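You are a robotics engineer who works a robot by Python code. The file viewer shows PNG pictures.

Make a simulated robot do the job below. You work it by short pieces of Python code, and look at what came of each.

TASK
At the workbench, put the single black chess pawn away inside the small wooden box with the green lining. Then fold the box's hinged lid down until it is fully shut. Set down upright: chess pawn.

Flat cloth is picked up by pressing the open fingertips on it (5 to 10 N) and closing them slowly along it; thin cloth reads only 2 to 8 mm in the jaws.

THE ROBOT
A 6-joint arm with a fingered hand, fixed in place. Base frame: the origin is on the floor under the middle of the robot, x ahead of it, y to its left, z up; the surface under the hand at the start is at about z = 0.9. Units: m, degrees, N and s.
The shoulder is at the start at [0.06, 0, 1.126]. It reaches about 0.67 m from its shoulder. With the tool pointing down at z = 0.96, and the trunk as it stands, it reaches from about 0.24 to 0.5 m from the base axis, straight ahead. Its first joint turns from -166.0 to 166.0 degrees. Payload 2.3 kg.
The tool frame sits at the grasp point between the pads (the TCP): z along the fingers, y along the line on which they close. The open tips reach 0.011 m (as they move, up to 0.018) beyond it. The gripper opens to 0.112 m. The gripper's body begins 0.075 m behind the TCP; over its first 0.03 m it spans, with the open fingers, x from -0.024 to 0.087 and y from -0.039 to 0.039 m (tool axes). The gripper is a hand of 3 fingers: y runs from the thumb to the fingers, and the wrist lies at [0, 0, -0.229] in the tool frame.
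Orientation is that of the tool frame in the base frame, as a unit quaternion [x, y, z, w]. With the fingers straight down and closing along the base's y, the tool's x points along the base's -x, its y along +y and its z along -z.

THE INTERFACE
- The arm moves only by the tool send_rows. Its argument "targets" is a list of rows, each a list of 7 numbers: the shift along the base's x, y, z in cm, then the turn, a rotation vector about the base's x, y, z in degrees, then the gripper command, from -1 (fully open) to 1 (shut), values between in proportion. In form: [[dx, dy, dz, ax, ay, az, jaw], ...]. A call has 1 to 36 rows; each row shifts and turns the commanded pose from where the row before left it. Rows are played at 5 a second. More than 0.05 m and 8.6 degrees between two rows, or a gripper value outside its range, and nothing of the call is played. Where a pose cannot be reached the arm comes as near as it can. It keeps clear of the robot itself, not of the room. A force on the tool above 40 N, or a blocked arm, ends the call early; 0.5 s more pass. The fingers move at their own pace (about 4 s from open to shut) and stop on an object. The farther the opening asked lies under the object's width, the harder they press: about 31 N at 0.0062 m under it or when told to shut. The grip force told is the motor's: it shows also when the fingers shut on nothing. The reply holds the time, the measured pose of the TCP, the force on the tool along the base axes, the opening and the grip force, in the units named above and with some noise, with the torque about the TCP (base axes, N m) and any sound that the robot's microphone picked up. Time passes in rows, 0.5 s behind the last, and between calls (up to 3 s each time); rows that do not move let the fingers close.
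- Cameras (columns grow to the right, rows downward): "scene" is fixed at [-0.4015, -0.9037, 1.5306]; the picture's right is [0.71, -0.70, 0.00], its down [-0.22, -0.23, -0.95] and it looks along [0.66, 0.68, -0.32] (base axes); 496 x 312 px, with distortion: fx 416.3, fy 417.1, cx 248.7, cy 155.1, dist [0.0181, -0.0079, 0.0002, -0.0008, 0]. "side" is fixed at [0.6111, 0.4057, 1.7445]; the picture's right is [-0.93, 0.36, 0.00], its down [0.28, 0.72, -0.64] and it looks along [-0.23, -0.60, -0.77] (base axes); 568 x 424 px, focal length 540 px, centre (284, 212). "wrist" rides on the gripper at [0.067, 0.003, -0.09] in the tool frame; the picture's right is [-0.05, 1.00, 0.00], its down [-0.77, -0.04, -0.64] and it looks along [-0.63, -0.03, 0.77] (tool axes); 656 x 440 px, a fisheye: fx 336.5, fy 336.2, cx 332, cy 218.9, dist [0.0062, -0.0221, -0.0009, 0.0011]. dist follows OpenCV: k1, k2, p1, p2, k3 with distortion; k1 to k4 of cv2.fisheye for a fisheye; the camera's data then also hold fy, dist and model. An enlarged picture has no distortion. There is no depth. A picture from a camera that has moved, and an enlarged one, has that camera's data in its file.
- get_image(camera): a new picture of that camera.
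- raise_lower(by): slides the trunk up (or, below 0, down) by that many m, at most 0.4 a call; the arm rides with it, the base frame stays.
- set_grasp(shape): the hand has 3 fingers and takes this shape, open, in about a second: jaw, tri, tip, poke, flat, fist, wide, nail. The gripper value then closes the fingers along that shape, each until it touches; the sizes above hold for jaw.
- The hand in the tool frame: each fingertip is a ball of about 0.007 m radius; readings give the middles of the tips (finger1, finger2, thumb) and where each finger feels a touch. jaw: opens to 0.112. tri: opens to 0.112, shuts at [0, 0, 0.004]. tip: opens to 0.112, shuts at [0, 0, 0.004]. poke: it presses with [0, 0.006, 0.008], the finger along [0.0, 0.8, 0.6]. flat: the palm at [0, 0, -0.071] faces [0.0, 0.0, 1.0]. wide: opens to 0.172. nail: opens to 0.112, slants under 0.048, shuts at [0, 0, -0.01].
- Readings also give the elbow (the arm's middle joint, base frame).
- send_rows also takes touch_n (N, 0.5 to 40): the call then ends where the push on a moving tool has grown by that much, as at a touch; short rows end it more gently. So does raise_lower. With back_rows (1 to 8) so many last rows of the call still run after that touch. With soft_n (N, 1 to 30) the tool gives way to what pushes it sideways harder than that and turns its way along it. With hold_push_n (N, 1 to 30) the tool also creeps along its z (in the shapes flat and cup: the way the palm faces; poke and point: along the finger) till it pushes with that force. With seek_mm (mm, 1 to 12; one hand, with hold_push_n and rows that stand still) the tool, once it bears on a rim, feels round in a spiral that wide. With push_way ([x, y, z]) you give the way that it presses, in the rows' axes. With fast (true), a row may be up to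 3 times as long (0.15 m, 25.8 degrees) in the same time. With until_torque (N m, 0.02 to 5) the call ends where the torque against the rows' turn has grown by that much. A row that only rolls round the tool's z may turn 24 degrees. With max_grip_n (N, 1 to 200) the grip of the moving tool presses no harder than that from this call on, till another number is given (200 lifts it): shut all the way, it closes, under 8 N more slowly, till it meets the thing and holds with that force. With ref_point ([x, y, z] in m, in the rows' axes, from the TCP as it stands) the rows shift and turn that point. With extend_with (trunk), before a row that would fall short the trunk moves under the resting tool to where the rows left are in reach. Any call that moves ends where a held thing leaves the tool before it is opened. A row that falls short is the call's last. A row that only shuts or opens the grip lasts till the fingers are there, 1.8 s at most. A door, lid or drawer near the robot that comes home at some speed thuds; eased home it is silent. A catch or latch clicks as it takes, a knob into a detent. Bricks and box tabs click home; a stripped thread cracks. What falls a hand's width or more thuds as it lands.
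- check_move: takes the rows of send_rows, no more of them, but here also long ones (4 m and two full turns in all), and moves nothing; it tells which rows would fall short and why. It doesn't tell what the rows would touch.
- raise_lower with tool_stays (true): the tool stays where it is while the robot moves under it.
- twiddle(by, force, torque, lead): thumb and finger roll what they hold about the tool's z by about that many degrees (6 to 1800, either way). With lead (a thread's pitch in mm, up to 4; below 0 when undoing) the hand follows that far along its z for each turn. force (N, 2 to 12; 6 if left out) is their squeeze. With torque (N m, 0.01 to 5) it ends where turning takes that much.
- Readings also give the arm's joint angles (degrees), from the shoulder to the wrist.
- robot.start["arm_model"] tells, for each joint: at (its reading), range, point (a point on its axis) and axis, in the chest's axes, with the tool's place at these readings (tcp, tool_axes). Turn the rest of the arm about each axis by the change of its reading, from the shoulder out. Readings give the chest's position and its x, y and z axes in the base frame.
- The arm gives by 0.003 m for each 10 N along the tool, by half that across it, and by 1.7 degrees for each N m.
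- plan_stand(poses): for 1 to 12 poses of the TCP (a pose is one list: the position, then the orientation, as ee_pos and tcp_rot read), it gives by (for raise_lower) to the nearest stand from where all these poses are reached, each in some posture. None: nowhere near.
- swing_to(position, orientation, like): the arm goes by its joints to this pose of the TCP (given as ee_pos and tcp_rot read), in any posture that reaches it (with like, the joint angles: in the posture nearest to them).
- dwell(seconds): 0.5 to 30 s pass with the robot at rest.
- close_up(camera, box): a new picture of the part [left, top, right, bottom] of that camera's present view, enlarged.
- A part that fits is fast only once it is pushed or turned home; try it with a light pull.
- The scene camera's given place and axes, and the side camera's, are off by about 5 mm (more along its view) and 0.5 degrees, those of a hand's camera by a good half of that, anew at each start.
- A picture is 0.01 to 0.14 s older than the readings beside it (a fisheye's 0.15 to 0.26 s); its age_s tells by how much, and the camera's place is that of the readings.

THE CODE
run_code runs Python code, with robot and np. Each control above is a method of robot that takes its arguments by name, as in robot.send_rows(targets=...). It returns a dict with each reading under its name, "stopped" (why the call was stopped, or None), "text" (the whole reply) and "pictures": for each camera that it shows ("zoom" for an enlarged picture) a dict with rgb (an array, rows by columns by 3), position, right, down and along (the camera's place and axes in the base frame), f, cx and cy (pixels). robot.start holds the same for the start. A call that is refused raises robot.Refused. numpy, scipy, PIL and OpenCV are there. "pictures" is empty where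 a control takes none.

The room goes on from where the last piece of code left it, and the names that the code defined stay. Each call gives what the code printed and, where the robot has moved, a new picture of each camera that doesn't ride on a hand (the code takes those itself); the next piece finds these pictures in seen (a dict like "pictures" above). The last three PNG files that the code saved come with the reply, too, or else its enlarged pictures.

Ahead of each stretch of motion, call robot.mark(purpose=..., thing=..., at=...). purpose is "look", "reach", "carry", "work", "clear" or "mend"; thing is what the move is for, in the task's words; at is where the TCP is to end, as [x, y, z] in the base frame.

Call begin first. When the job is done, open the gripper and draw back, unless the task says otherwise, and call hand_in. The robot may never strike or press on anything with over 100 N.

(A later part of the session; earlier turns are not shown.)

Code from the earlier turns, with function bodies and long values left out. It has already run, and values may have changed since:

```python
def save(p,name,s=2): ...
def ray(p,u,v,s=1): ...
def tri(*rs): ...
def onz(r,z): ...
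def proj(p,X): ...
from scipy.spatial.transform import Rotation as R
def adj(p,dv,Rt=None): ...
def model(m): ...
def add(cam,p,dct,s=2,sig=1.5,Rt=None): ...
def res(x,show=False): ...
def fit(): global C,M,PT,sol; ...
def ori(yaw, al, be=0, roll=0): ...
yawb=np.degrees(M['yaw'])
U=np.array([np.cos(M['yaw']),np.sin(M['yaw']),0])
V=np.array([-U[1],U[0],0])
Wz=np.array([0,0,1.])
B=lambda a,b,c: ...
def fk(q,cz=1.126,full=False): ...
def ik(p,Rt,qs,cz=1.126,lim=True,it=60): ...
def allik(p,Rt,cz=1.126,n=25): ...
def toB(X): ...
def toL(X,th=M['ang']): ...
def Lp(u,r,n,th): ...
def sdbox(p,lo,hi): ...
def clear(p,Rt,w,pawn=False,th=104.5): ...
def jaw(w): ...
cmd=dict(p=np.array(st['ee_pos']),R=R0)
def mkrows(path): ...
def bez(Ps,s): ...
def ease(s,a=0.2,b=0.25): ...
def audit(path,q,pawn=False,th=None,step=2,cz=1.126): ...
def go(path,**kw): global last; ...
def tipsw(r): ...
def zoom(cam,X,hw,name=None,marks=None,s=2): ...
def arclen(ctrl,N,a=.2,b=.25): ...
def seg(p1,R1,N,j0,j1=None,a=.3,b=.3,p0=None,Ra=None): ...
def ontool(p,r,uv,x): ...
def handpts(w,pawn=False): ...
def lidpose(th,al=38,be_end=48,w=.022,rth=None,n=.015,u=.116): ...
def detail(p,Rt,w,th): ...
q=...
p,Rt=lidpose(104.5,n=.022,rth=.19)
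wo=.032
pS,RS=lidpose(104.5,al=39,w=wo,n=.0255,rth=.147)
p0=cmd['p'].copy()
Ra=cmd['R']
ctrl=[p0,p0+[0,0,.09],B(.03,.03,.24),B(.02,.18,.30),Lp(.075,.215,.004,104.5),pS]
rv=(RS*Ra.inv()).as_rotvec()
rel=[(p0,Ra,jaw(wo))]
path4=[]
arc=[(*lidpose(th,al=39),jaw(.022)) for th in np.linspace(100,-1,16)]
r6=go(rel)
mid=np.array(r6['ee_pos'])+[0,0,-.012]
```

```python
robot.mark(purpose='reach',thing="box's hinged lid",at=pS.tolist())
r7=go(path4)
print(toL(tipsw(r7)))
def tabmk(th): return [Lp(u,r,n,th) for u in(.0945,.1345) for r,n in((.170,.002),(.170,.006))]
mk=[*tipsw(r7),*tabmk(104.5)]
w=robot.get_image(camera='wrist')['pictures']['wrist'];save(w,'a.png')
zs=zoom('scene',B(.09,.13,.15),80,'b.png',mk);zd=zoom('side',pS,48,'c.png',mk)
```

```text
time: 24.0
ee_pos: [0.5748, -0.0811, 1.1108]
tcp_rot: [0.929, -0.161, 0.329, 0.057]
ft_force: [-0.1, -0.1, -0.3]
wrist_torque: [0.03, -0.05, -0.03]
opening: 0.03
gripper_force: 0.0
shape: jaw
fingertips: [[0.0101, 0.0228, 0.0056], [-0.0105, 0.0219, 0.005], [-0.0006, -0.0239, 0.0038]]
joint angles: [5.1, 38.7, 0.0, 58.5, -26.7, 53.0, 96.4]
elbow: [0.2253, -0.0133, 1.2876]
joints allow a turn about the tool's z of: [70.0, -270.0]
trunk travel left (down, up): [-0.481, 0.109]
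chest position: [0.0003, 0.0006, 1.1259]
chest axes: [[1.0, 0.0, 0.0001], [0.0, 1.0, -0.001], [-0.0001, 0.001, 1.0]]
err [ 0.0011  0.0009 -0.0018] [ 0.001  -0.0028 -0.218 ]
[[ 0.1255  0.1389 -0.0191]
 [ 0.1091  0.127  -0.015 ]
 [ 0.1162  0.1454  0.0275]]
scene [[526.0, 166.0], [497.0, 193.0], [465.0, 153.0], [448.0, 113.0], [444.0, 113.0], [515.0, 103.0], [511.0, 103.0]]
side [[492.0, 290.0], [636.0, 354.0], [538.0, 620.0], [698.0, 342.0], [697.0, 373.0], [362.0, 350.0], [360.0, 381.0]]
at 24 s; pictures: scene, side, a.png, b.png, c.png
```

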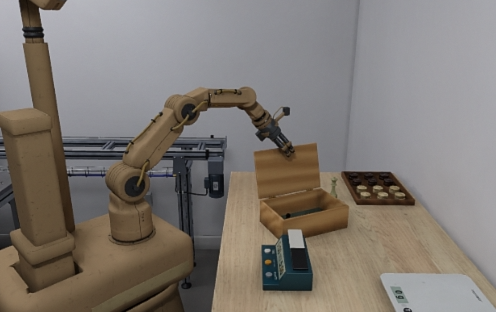

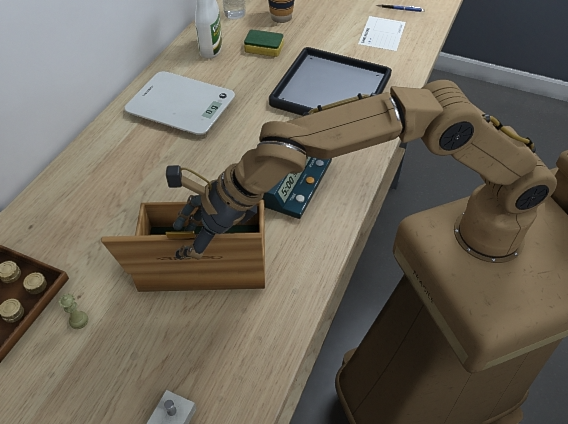

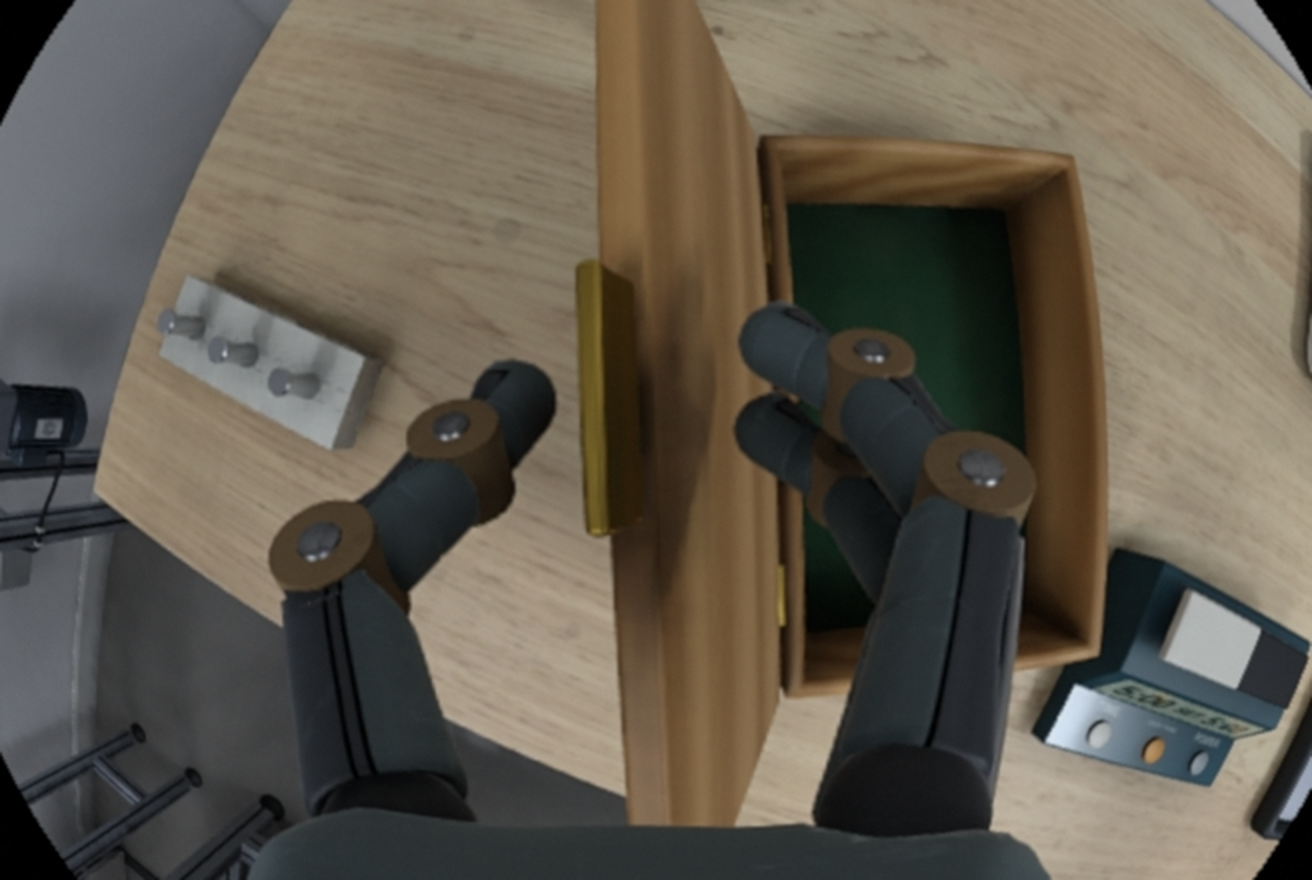

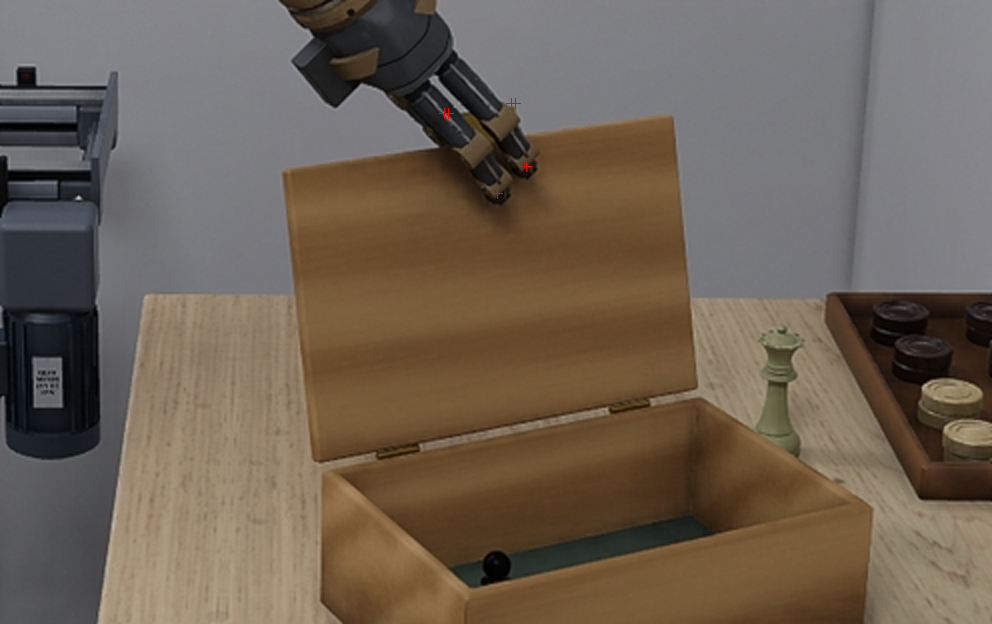

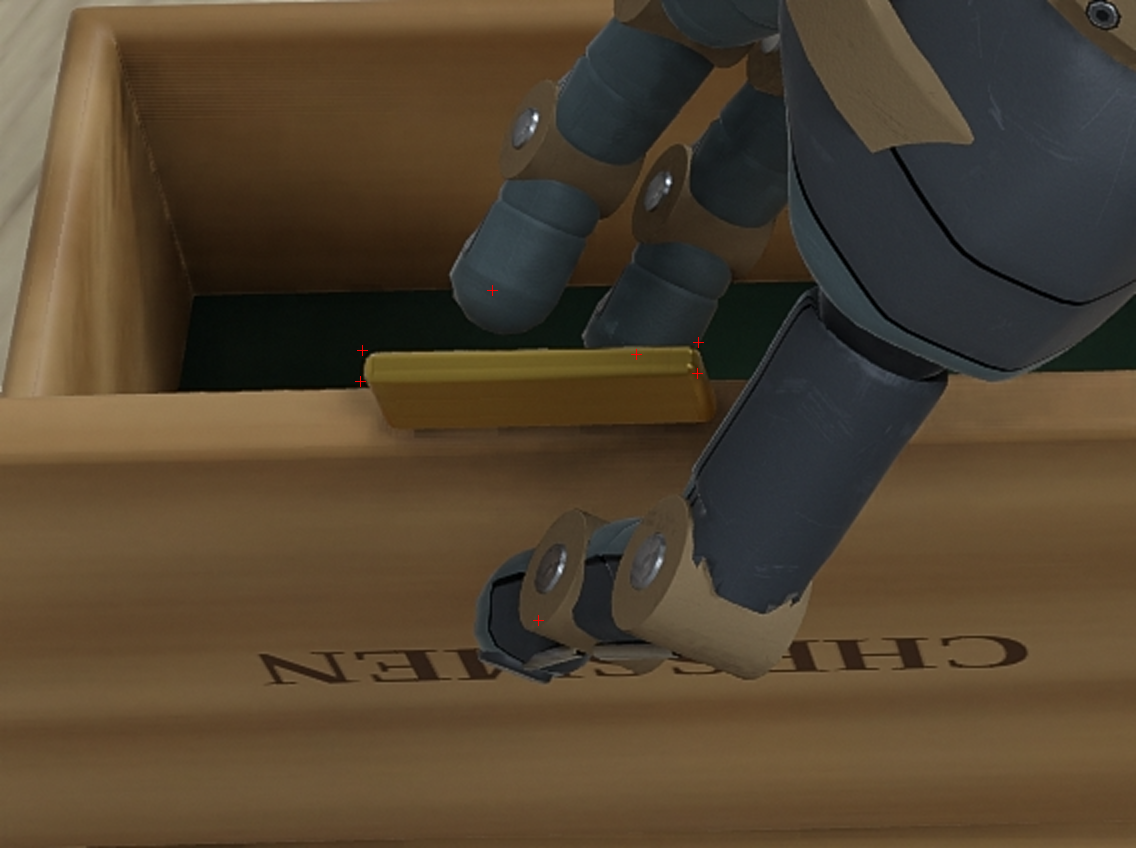

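```python
cmd['p']=np.array(r7['ee_pos'])
pEnd,REnd=lidpose(0,al=39)
N=24;path5=[];ths=[]
for i in range(1,N+1):
    th=104.5+(13-104.5)*ease(i/N,.4,.25);ths.append(th)
    path5.append((*lidpose(th,al=39,n=float(np.interp(i,[0,4],[.0225,.015]))),jaw(float(np.interp(i,[0,2],[wo,.023])))))
audit(path5,np.array(last['joint angles']),th=ths,step=4)
robot.mark(purpose='work',thing="box's hinged lid",at=pEnd.tolist())
r8=go(path5)
print(toL(tipsw(r8),np.radians(13)),toB(tipsw(r8)))
mk=[*tipsw(r8),*tabmk(11),B(0,0,M['H']),B(M['L'],0,M['H']),B(M['L'],0,0),B(0,M['W'],0),B(M['L'],M['W'],0)]
zw=zoom('wrist',np.array(r8['ee_pos']),150,'a.png',mk[:7])
zs=zoom('scene',B(.09,.03,.08),60,'b.png',mk);zd=zoom('side',B(.11,.03,.08),90,'c.png',mk)
```

```text
max step 1.475477675522828 3.5422550365118455 24
0 [ 0.5735 -0.0826  1.1131] [  5.  38.   0.  59. -27.  53.  96.] 0.0 [0.008 0.01  0.125 0.224]
4 [ 0.5659 -0.1042  1.1192] [  9.  36.   0.  60. -24.  52.  92.] 0.0 [-0.     0.003  0.129  0.213]
8 [ 0.552  -0.1435  1.1208] [ 16.  34.   0.  64. -14.  50.  81.] 0.0 [-0.     0.004  0.134  0.187]
12 [ 0.534  -0.1945  1.1026] [28. 36.  0. 67.  9. 48. 61.] 0.0 [-0.     0.004  0.118  0.145]
16 [ 0.5195 -0.2356  1.0641] [40. 44.  0. 64. 30. 54. 39.] 0.0 [-0.     0.005  0.068  0.098]
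20 [ 0.512  -0.2567  1.0217] [47. 57.  0. 56. 40. 64. 27.] 0.0 [-0.     0.005  0.023  0.058]
23 [ 0.5107 -0.2603  1.0111] [49. 61.  0. 53. 41. 67. 26.] 0.0 [0.    0.005 0.013 0.051]
time: 29.9
ee_pos: [0.5108, -0.2606, 1.0117]
tcp_rot: [0.861, -0.258, 0.361, -0.249]
ft_force: [0.2, 0.3, -1.3]
wrist_torque: [-0.01, 0.0, -0.01]
opening: 0.0243
gripper_force: 0.0
shape: jaw
fingertips: [[0.0097, 0.0191, 0.0034], [-0.0099, 0.0181, 0.0039], [0.0003, -0.0193, 0.0036]]
touch: [[0.012, 0.0139, 0.0013], -, -]
joint angles: [48.6, 61.3, 0.0, 52.2, 40.2, 67.8, 26.5]
elbow: [0.2053, -0.1579, 1.2101]
joints allow a turn about the tool's z of: [140.0, -200.0]
trunk travel left (down, up): [-0.481, 0.109]
chest position: [-0.0004, -0.0004, 1.1248]
chest axes: [[1.0, 0.0, 0.0003], [0.0, 1.0, 0.0001], [-0.0003, -0.0001, 1.0]]
err [ 0.0001 -0.0003  0.0006] [0.0945 0.2176 0.0366]
[[ 0.1233  0.1708 -0.0096]
 [ 0.1083  0.1603 -0.0168]
 [ 0.1162  0.1419  0.0164]] [[ 0.1233 -0.0164  0.1021]
 [ 0.1083 -0.0078  0.0928]
 [ 0.1162  0.0176  0.121 ]]
wrist [[886.0, 547.0], [866.0, 725.0], [453.0, 653.0], [843.0, 894.0], [808.0, 899.0], [826.0, 408.0], [790.0, 401.0]]
scene [[658.0, 293.0], [607.0, 316.0], [590.0, 211.0], [587.0, 292.0], [586.0, 281.0], [683.0, 271.0], [682.0, 260.0], [325.0, 417.0], [867.0, 295.0], [852.0, 471.0], [131.0, 422.0], [627.0, 312.0]]
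side [[526.0, 260.0], [579.0, 302.0], [535.0, 303.0], [622.0, 250.0], [621.0, 243.0], [485.0, 253.0], [483.0, 246.0], [948.0, 357.0], [178.0, 374.0], [226.0, 525.0], [959.0, 914.0], [159.0, 934.0]]
at 30 s; pictures: scene, side, a.png, b.png, c.png
```

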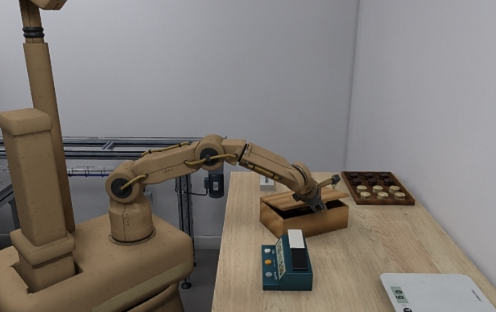

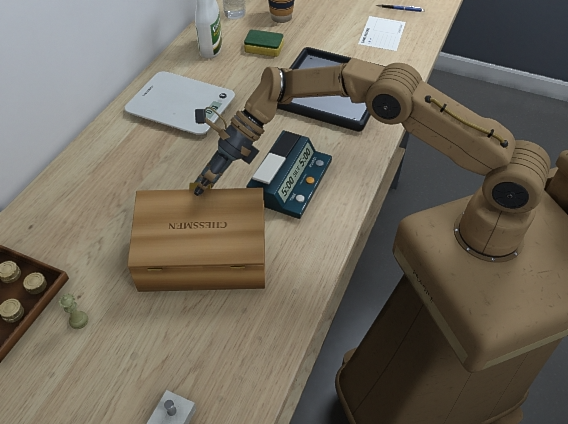

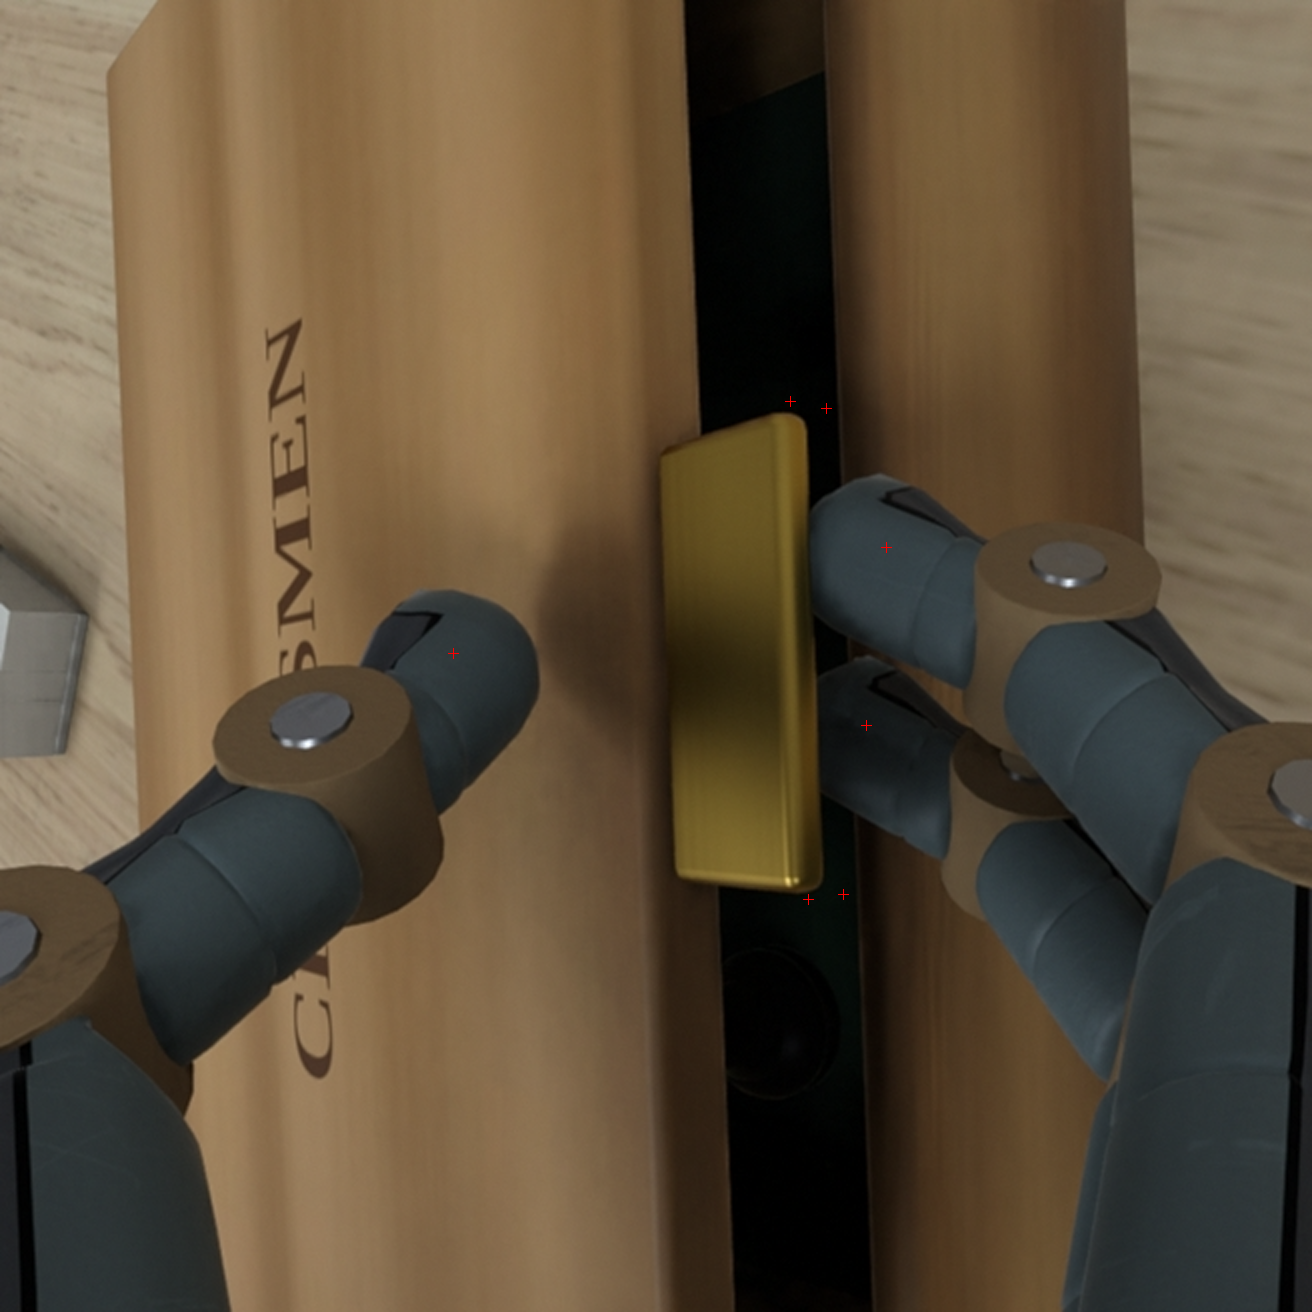

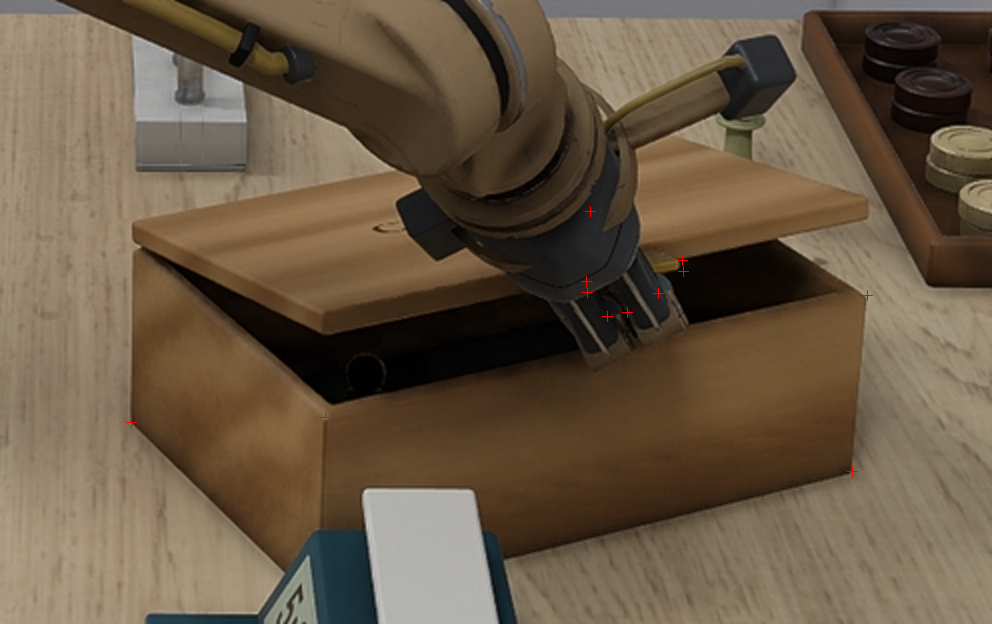

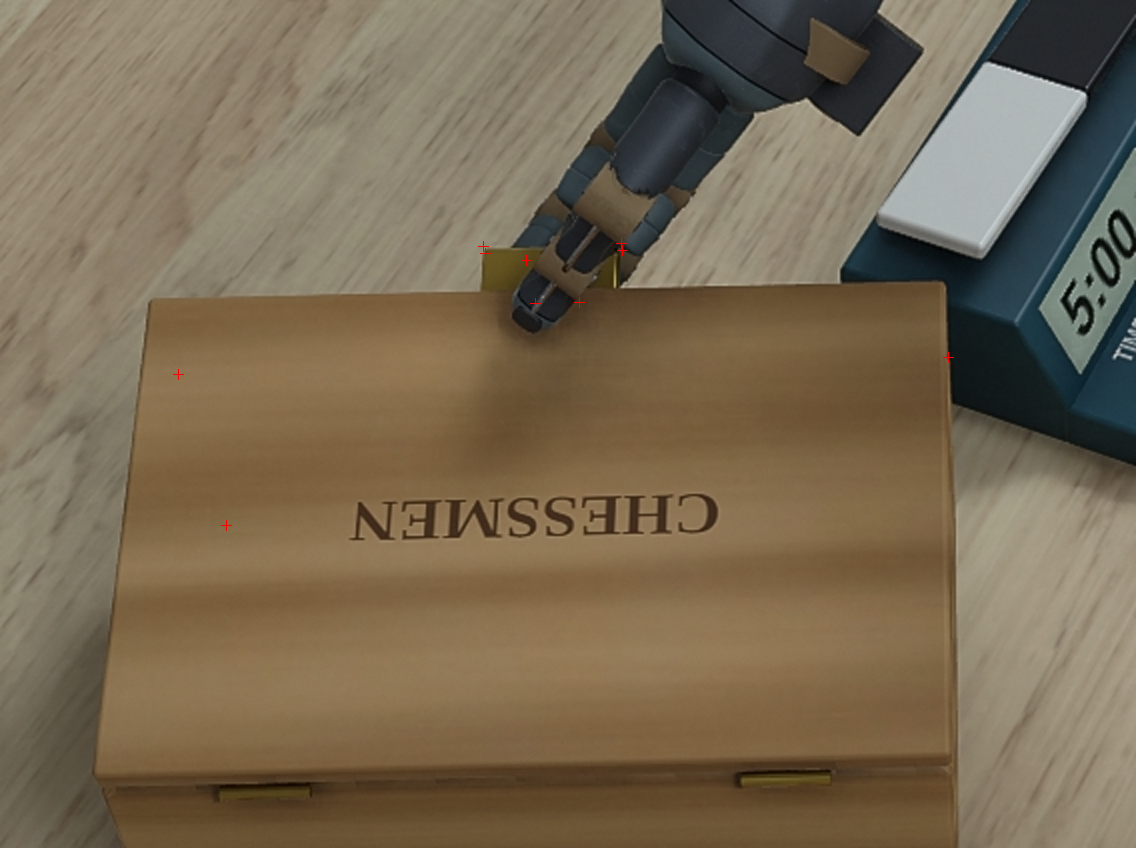

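```python
f2=np.array(r8['fingertips'][1]);b0=toB(cmd['R'].apply(f2)+cmd['p']);be0=48*((95-13)/95)**1.6
N=11;path6=[]
for i in range(1,N+1):
    s=ease(i/N,.1,.45);z=b0[2]+(.0525-b0[2])*s
    v=np.interp(z,[.076,b0[2]],[-.0097,b0[1]]);Rt=ori(yawb,39,be0+(47-be0)*s,180)
    path6.append((B(b0[0],v,z)-Rt.apply(f2),Rt,jaw(.023)))
audit(path6,np.array(last['joint angles']),th=[0]*N,step=3)
print(toB(path6[-1][1].apply(r8['fingertips'])+path6[-1][0]))
ck=robot.check_move(targets=mkrows(path6))['text'];print(ck)
assert 'every row is in reach' in ck
robot.mark(purpose='work',thing="box's hinged lid",at=path6[-1][0].tolist())
r9=go(path6,touch_n=3)
print(toB(tipsw(r9)))
zw=zoom('wrist',np.array(r9['ee_pos']),150,'a.png',s=1)
zs=zoom('scene',B(.09,.03,.08),60,'b.png');zd=zoom('side',B(.11,.03,.08),90,'c.png',tabmk(0))
```

```text
max step 0.49308007823737054 1.1372735205885045 11
0 [ 0.5106 -0.2608  1.0089] [49. 62.  0. 53. 41. 68. 26.] 0.0 [0.005 0.004 0.011 0.049]
3 [ 0.5096 -0.2636  0.9945] [50. 67.  0. 48. 42. 71. 24.] 0.0 [ 0.003 -0.007  0.003  0.041]
6 [ 0.5092 -0.2646  0.9804] [51. 72.  0. 43. 43. 74. 24.] 0.0 [ 0.003 -0.001  0.003  0.027]
9 [ 0.509  -0.2652  0.9731] [52. 75.  0. 40. 44. 76. 24.] 0.0 [-0.004  0.003  0.003  0.019]
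10 [ 0.509  -0.2652  0.9726] [52. 75.  0. 40. 44. 76. 24.] 0.0 [-0.005  0.003  0.003  0.018]
[[ 0.1232 -0.0197  0.0604]
 [ 0.1082 -0.0097  0.0525]
 [ 0.116   0.0109  0.0844]]
every row is in reach
fingertips at the last pose, as now bent (base frame): [[0.513, -0.282, 0.962], [0.501, -0.268, 0.954], [0.515, -0.251, 0.986]]
time: 32.5
ee_pos: [0.5077, -0.2647, 0.9771]
tcp_rot: [0.831, -0.278, 0.363, -0.316]
ft_force: [-0.2, 0.0, 3.3]
wrist_torque: [0.08, -0.02, -0.01]
opening: 0.0229
gripper_force: 0.0
shape: jaw
fingertips: [[0.01, 0.0178, 0.0042], [-0.0099, 0.0181, 0.0039], [-0.0004, -0.02, 0.0044]]
touch: [-, -, [-0.003, -0.0159, 0.0067]]
joint angles: [51.4, 74.1, 0.0, 40.2, 42.8, 75.8, 24.8]
elbow: [0.2033, -0.1777, 1.1601]
joints allow a turn about the tool's z of: [140.0, -190.0]
trunk travel left (down, up): [-0.481, 0.109]
chest position: [-0.0009, -0.0002, 1.1249]
chest axes: [[1.0, 0.0, 0.0007], [0.0, 1.0, -0.0001], [-0.0007, 0.0001, 1.0]]
heard: thud
stopped in row 11: the force on the tool changed by as much as was asked; the commanded pose now lies on the row's line, as far along as the tool got
err [-0.0013  0.0005  0.0045] [-0.2127  0.3877 -0.0681]
[[ 0.1224 -0.0185  0.0657]
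 [ 0.1067 -0.0098  0.0571]
 [ 0.1146  0.0123  0.0886]]
side [[634.0, 315.0], [632.0, 306.0], [501.0, 318.0], [499.0, 309.0]]
at 33 s; pictures: scene, side, a.png, b.png, c.png
```

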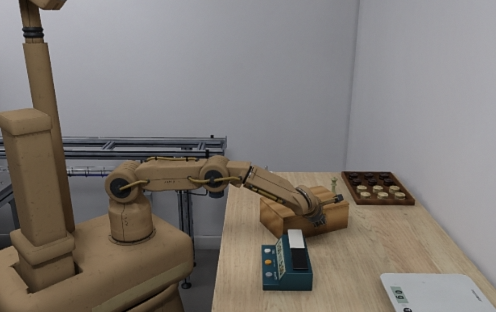

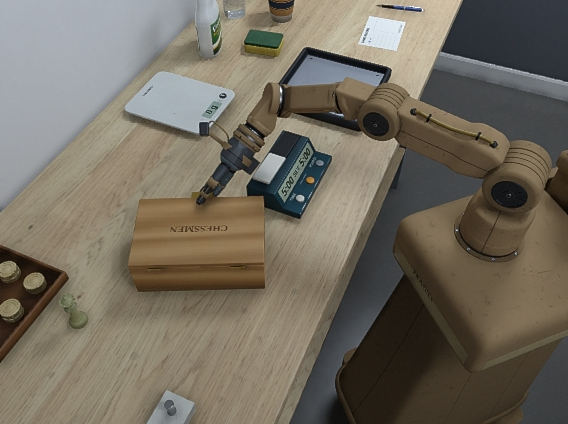

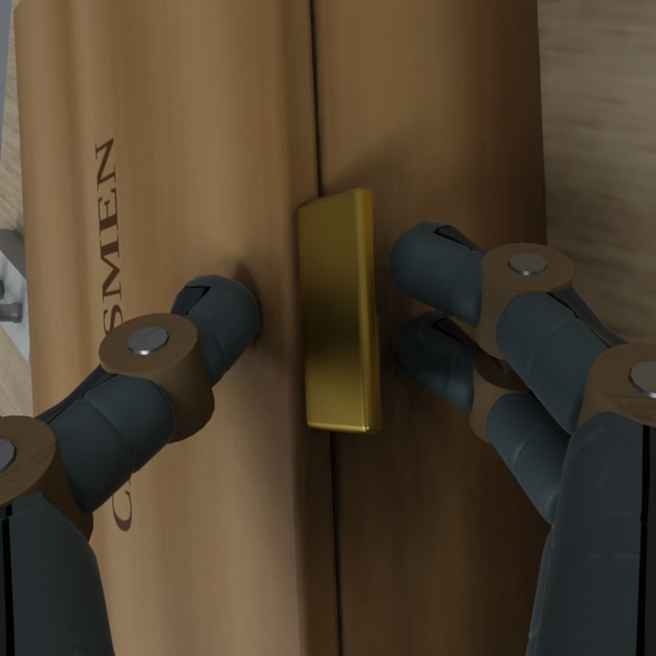

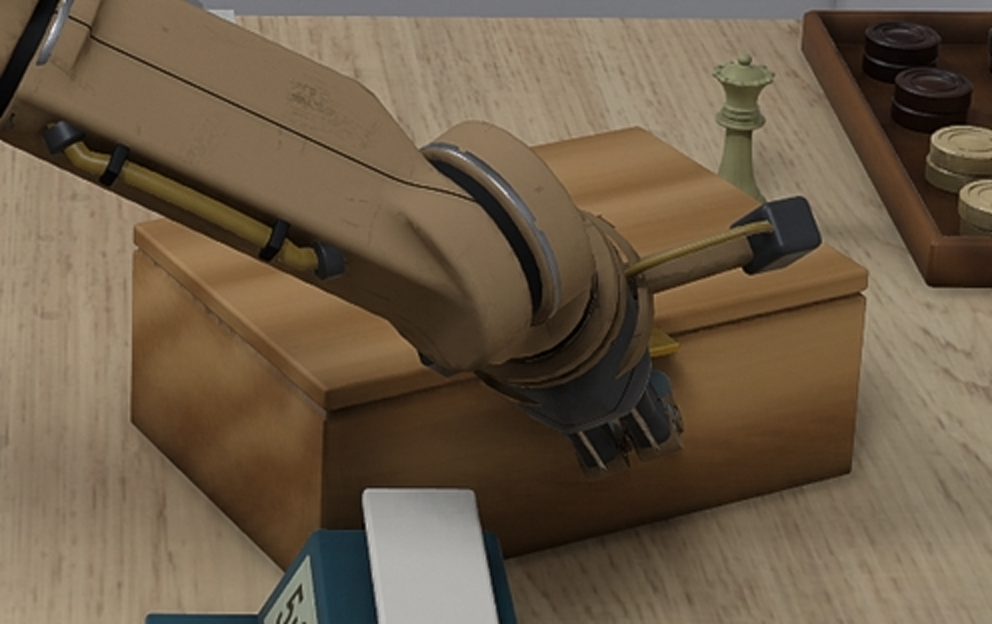

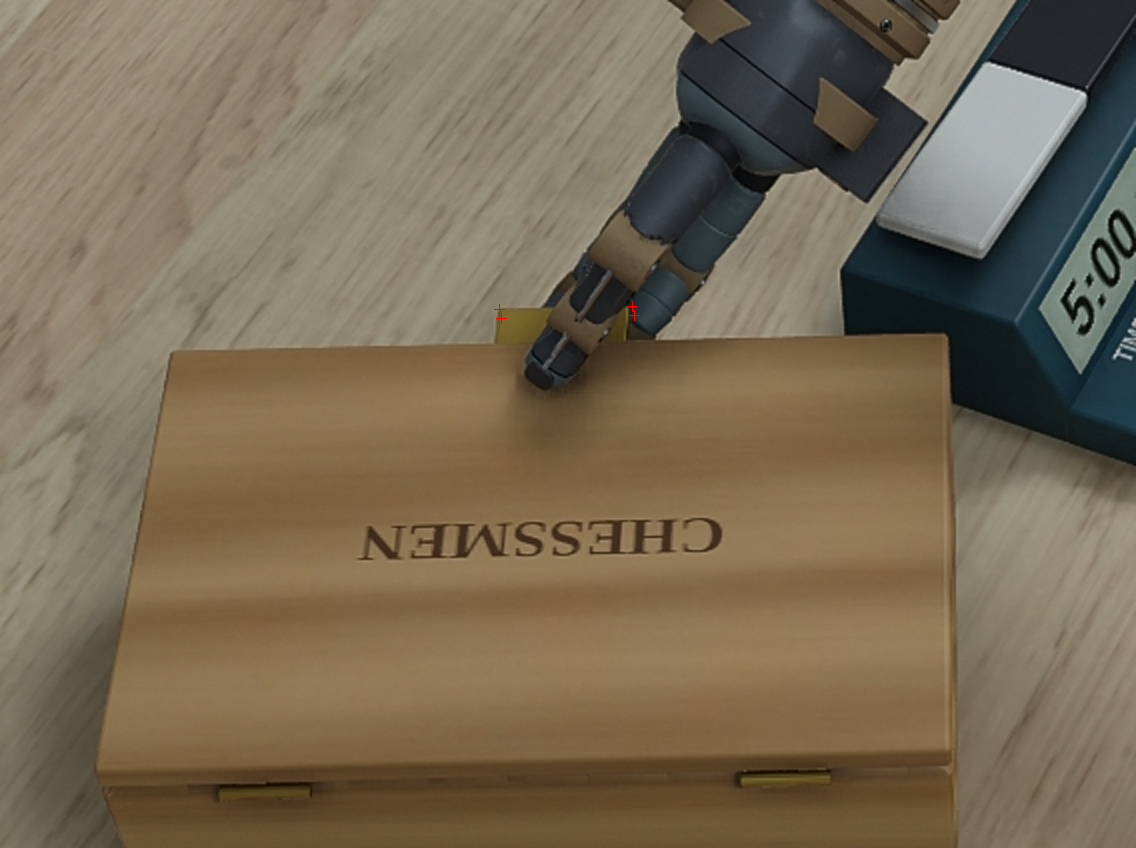

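```python
p0=cmd['p'].copy();Ra=cmd['R']
pE=p0-.06*V-.045*U+.13*Wz
ctrl=[p0,p0-.045*V+.008*Wz,p0-.055*V-.02*U+.06*Wz,pE]
N=16;ss=arclen(ctrl,N,.35,.3)
path7=[(bez(ctrl,s),Ra,jaw(min(.112,.023+.0065*(i+1)))) for i,s in enumerate(ss)]
audit(path7,np.array(last['joint angles']),th=[0]*N,step=1)
cl=np.array([clear(p,r,w_,th=0) for p,r,j in path7[1:] for w_ in(.023,(1-j)*.056)]).min(0);print(cl)
ck=robot.check_move(targets=mkrows(path7))['text'];print(ck)
assert 'every row is in reach' in ck and cl[1]>0.001 and cl[3]>.012
robot.mark(purpose='clear',thing="box's hinged lid",at=pE.tolist())
r10=go(path7)
mk=[B(0,0,M['H']),B(M['L'],0,M['H']),B(M['L'],0,0),B(0,M['W'],0)]
w=robot.get_image(camera='wrist')['pictures']['wrist'];save(w,'a.png')
zs=zoom('scene',B(.09,.03,.06),60,'b.png',mk);zd=zoom('side',B(.05,-.02,.06),130,'c.png')
```

```text
max step 1.495046509027598 0.0 16
0 [ 0.5073 -0.2659  0.9773] [52. 74.  0. 41. 43. 76. 24.] 0.0 [0.002 0.006 0.006 0.024]
1 [ 0.5059 -0.2696  0.9783] [52. 75.  0. 39. 42. 77. 25.] 0.0 [0.006 0.01  0.013 0.025]
2 [ 0.5034 -0.2754  0.9804] [53. 76.  0. 34. 40. 79. 26.] 0.0 [0.01  0.013 0.018 0.027]
3 [ 0.4996 -0.2828  0.9847] [54. 79.  0. 28. 37. 83. 28.] 0.0 [0.017 0.019 0.025 0.03 ]
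4 [ 0.4944 -0.2906  0.9921] [55. 81.  0. 22. 34. 86. 30.] 0.0005 [0.027 0.029 0.035 0.032]
5 [ 0.4881 -0.2974  1.0032] [56. 82.  0. 17. 32. 90. 31.] 0.004 [0.042 0.036 0.05  0.034]
6 [ 0.4817 -0.302   1.0159] [57. 79.  0. 20. 31. 91. 31.] 0.0079 [0.058 0.045 0.063 0.035]
7 [ 0.4757 -0.3048  1.0292] [58. 74.  0. 27. 32. 91. 29.] 0.0024 [0.07  0.053 0.071 0.04 ]
8 [ 0.4698 -0.3065  1.0429] [ 59.  81.   0.   8.  26. 100.  34.] 0.0023 [0.078 0.062 0.08  0.046]
9 [ 0.4642 -0.3072  1.0567] [59. 74.  0. 20. 28. 98. 31.] 0.0042 [0.086 0.071 0.088 0.052]
10 [ 0.4588 -0.3074  1.0707] [ 60.  74.   0.  16.  26. 101.  33.] 0.0011 [0.094 0.081 0.097 0.059]
11 [ 0.4539 -0.3072  1.0837] [ 61.  72.   0.  15.  25. 103.  33.] 0.0002 [0.102 0.091 0.106 0.067]
12 [ 0.4501 -0.3069  1.0939] [ 61.  70.   0.  16.  24. 104.  33.] 0.0001 [0.109 0.099 0.113 0.073]
13 [ 0.4474 -0.3066  1.1012] [ 61.  70.   0.  15.  24. 106.  34.] 0.0001 [0.114 0.105 0.118 0.077]
14 [ 0.4458 -0.3064  1.1056] [ 61.  70.   0.  14.  23. 107.  34.] 0.0002 [0.117 0.108 0.121 0.08 ]
15 [ 0.4453 -0.3063  1.1071] [ 62.  70.   0.  13.  23. 108.  34.] 0.0002 [0.117 0.11  0.122 0.081]
[0.001  0.0036 0.0082 0.0247]
would fall short: row 6 (row 6: the arm is stretched; short by 0.015 m and 0.0 degrees; another posture of the arm reaches the last pose; with extend_with the robot looks for a place from which the rows are in reach)
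fingertips at the last pose, as now bent (base frame): [[0.451, -0.323, 1.096], [0.439, -0.309, 1.088], [0.454, -0.292, 1.12]]
Traceback (most recent call last):
  File "code24", line 10, in <module>
    assert 'every row is in reach' in ck and cl[1]>0.001 and cl[3]>.012
           ^^^^^^^^^^^^^^^^^^^^^^^^^^^^^^^^^^^^^^^^^^^^^^^^^^^^^^^^^^^^
AssertionError
at 33 s; pictures: scene, side
```

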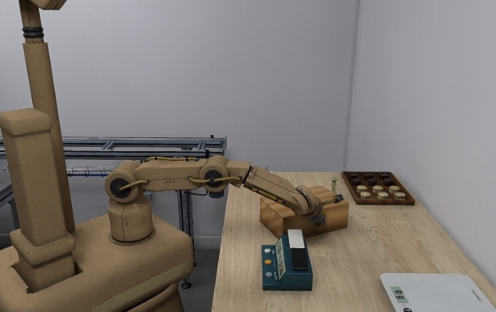

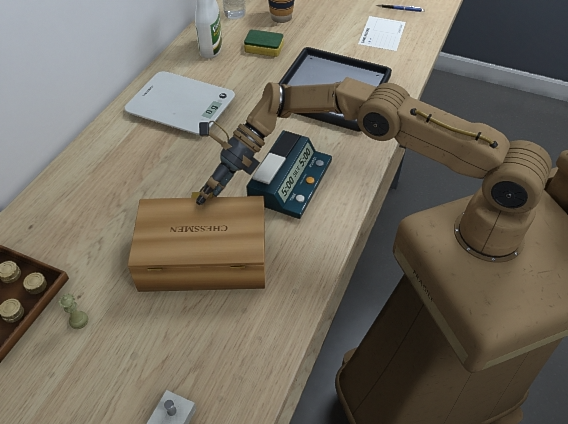

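```python
pE=p0-.045*V-.06*U+.13*Wz
ctrl=[p0,p0-.045*V+.008*Wz,p0-.045*V-.025*U+.06*Wz,pE]
rv=(ori(yawb,32,18,180)*Ra.inv()).as_rotvec()
ss=arclen(ctrl,N,.35,.3)
path7=[(bez(ctrl,s),R.from_rotvec(rv*s)*Ra,jaw(min(.112,.023+.0065*(i+1)))) for i,s in enumerate(ss)]
audit(path7,np.array(last['joint angles']),th=[0]*N,step=2)
cl=np.array([clear(p,r,w_,th=0) for p,r,j in path7[1:] for w_ in(.023,(1-j)*.056)]).min(0);print(cl)
ck=robot.check_move(targets=mkrows(path7))['text'];print(ck)
assert 'every row is in reach' in ck and cl[1]>0.001 and cl[3]>.012
robot.mark(purpose='clear',thing="box's hinged lid",at=pE.tolist())
r10=go(path7)
mk=[B(0,0,M['H']),B(M['L'],0,M['H']),B(M['L'],0,0),B(0,M['W'],0)]
w=robot.get_image(camera='wrist')['pictures']['wrist'];save(w,'a.png')
zs=zoom('scene',B(.09,.03,.06),60,'b.png',mk);zd=zoom('side',B(.05,-.02,.06),130,'c.png')
```

```text
max step 1.5065641522928832 3.3558206100631893 16
0 [ 0.5073 -0.2659  0.9774] [52. 73.  0. 41. 43. 76. 24.] 0.0 [0.002 0.006 0.007 0.024]
2 [ 0.5032 -0.2754  0.9805] [52. 74.  0. 37. 39. 77. 26.] 0.0 [0.009 0.012 0.017 0.029]
4 [ 0.4933 -0.2892  0.9932] [53. 73.  0. 33. 32. 79. 29.] 0.0 [0.024 0.026 0.032 0.036]
6 [ 0.4791 -0.2961  1.0181] [53. 65.  0. 39. 26. 78. 29.] 0.0 [0.049 0.049 0.057 0.043]
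8 [ 0.4656 -0.2959  1.045 ] [53. 56.  0. 46. 21. 77. 30.] 0.0 [0.076 0.072 0.084 0.055]
10 [ 0.4527 -0.2927  1.072 ] [52. 49.  0. 50. 17. 78. 31.] 0.0 [0.102 0.098 0.11  0.071]
12 [ 0.4421 -0.2892  1.0945] [52. 44.  0. 52. 12. 79. 32.] 0.0 [0.123 0.122 0.131 0.089]
14 [ 0.4368 -0.2874  1.1057] [52. 42.  0. 53. 10. 81. 32.] 0.0 [0.134 0.134 0.142 0.1  ]
15 [ 0.4361 -0.2872  1.1071] [52. 41.  0. 53. 10. 81. 32.] 0.0 [0.135 0.135 0.143 0.101]
[0.0007 0.0034 0.0086 0.0257]
every row is in reach
fingertips at the last pose, as now bent (base frame): [[0.441, -0.307, 1.103], [0.426, -0.298, 1.093], [0.445, -0.269, 1.11]]
time: 36.2
ee_pos: [0.4359, -0.2865, 1.1072]
tcp_rot: [0.928, -0.202, 0.295, -0.103]
ft_force: [0.0, -0.1, 0.0]
wrist_torque: [0.01, 0.01, 0.03]
opening: 0.112
gripper_force: 0.0
shape: jaw
fingertips: [[0.01, 0.0628, 0.0042], [-0.01, 0.0629, 0.003], [0.0001, -0.0634, 0.0037]]
joint angles: [51.3, 42.0, 0.0, 51.9, 9.6, 81.2, 32.6]
elbow: [0.1705, -0.1366, 1.2741]
joints allow a turn about the tool's z of: [140.0, -200.0]
trunk travel left (down, up): [-0.481, 0.109]
chest position: [-0.0006, -0.0001, 1.1248]
chest axes: [[1.0, 0.0, 0.0005], [0.0, 1.0, -0.0001], [-0.0005, 0.0001, 1.0]]
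err [-0.0002  0.0007  0.0001] [ 0.0292 -0.1799  0.0881]
scene [[325.0, 368.0], [867.0, 246.0], [851.0, 422.0], [131.0, 373.0]]
at 36 s; pictures: scene, side, a.png, b.png, c.png
```

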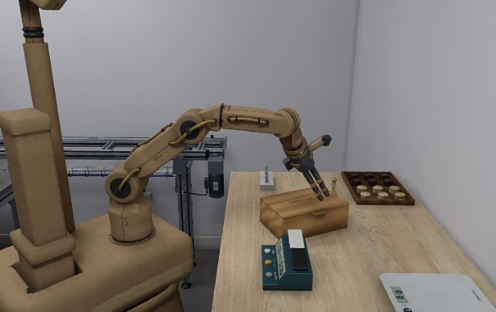

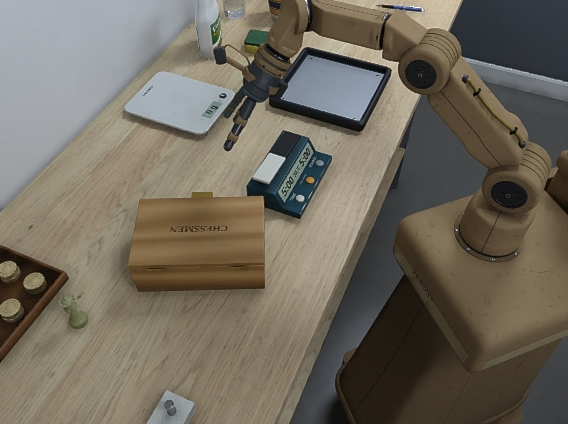

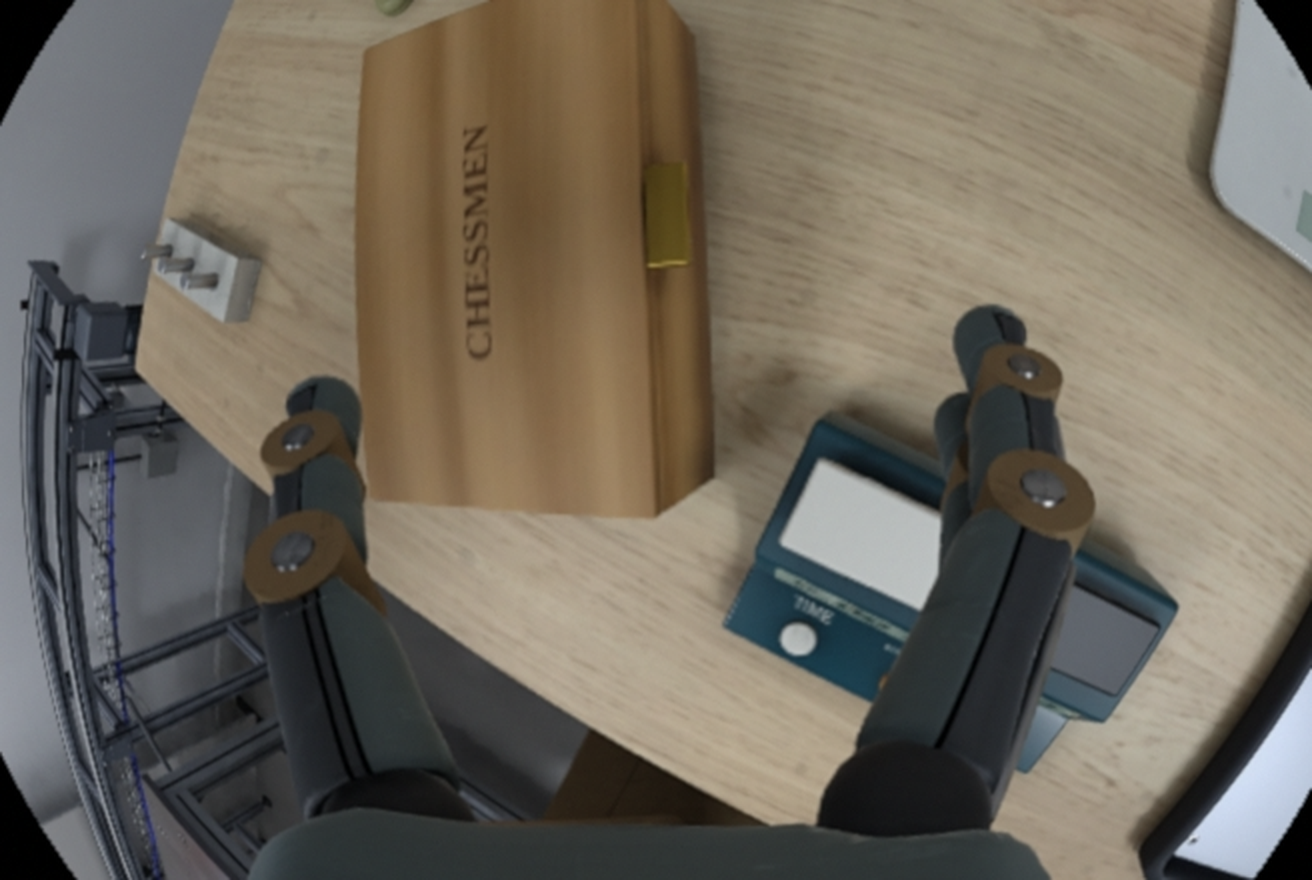

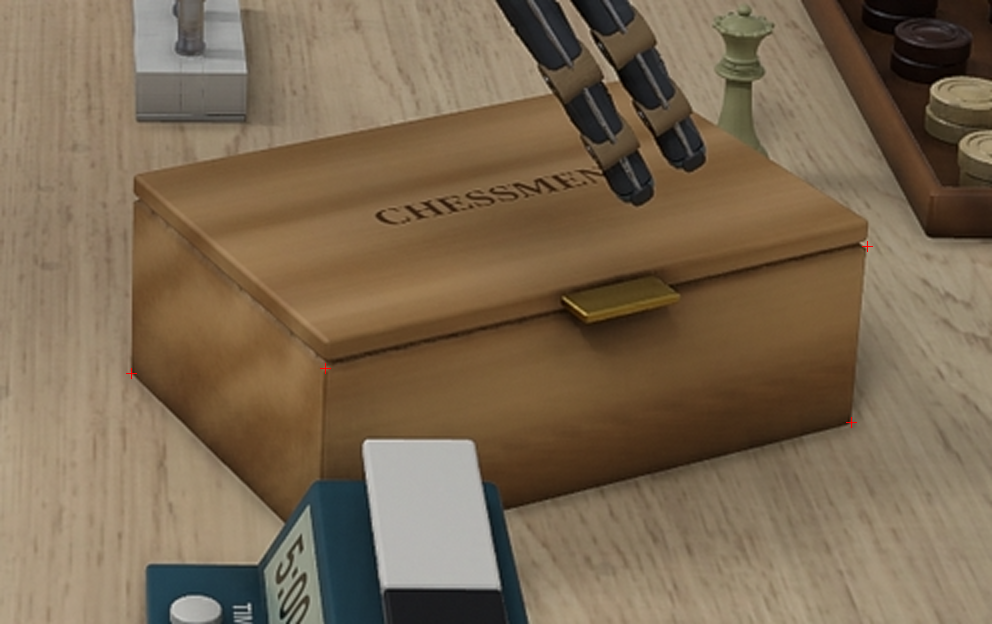

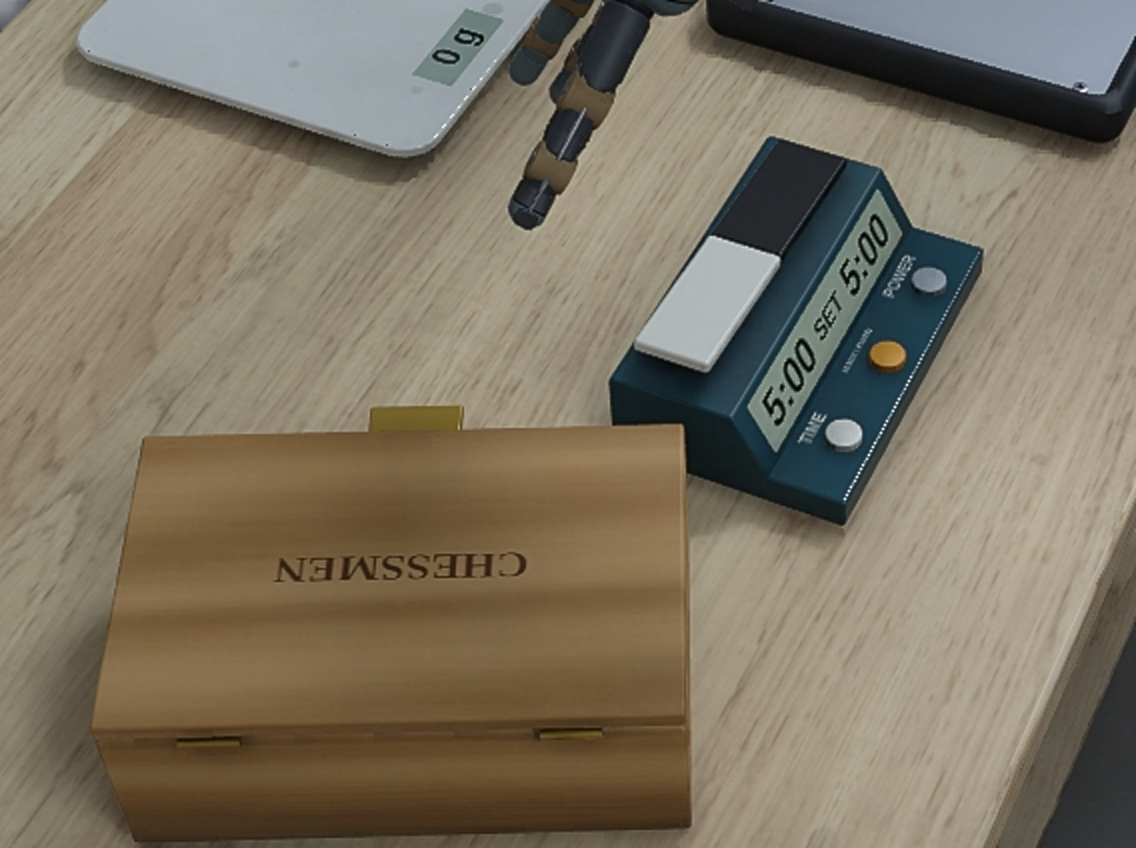

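Request:
hand_in()

```text
Handed in.
```

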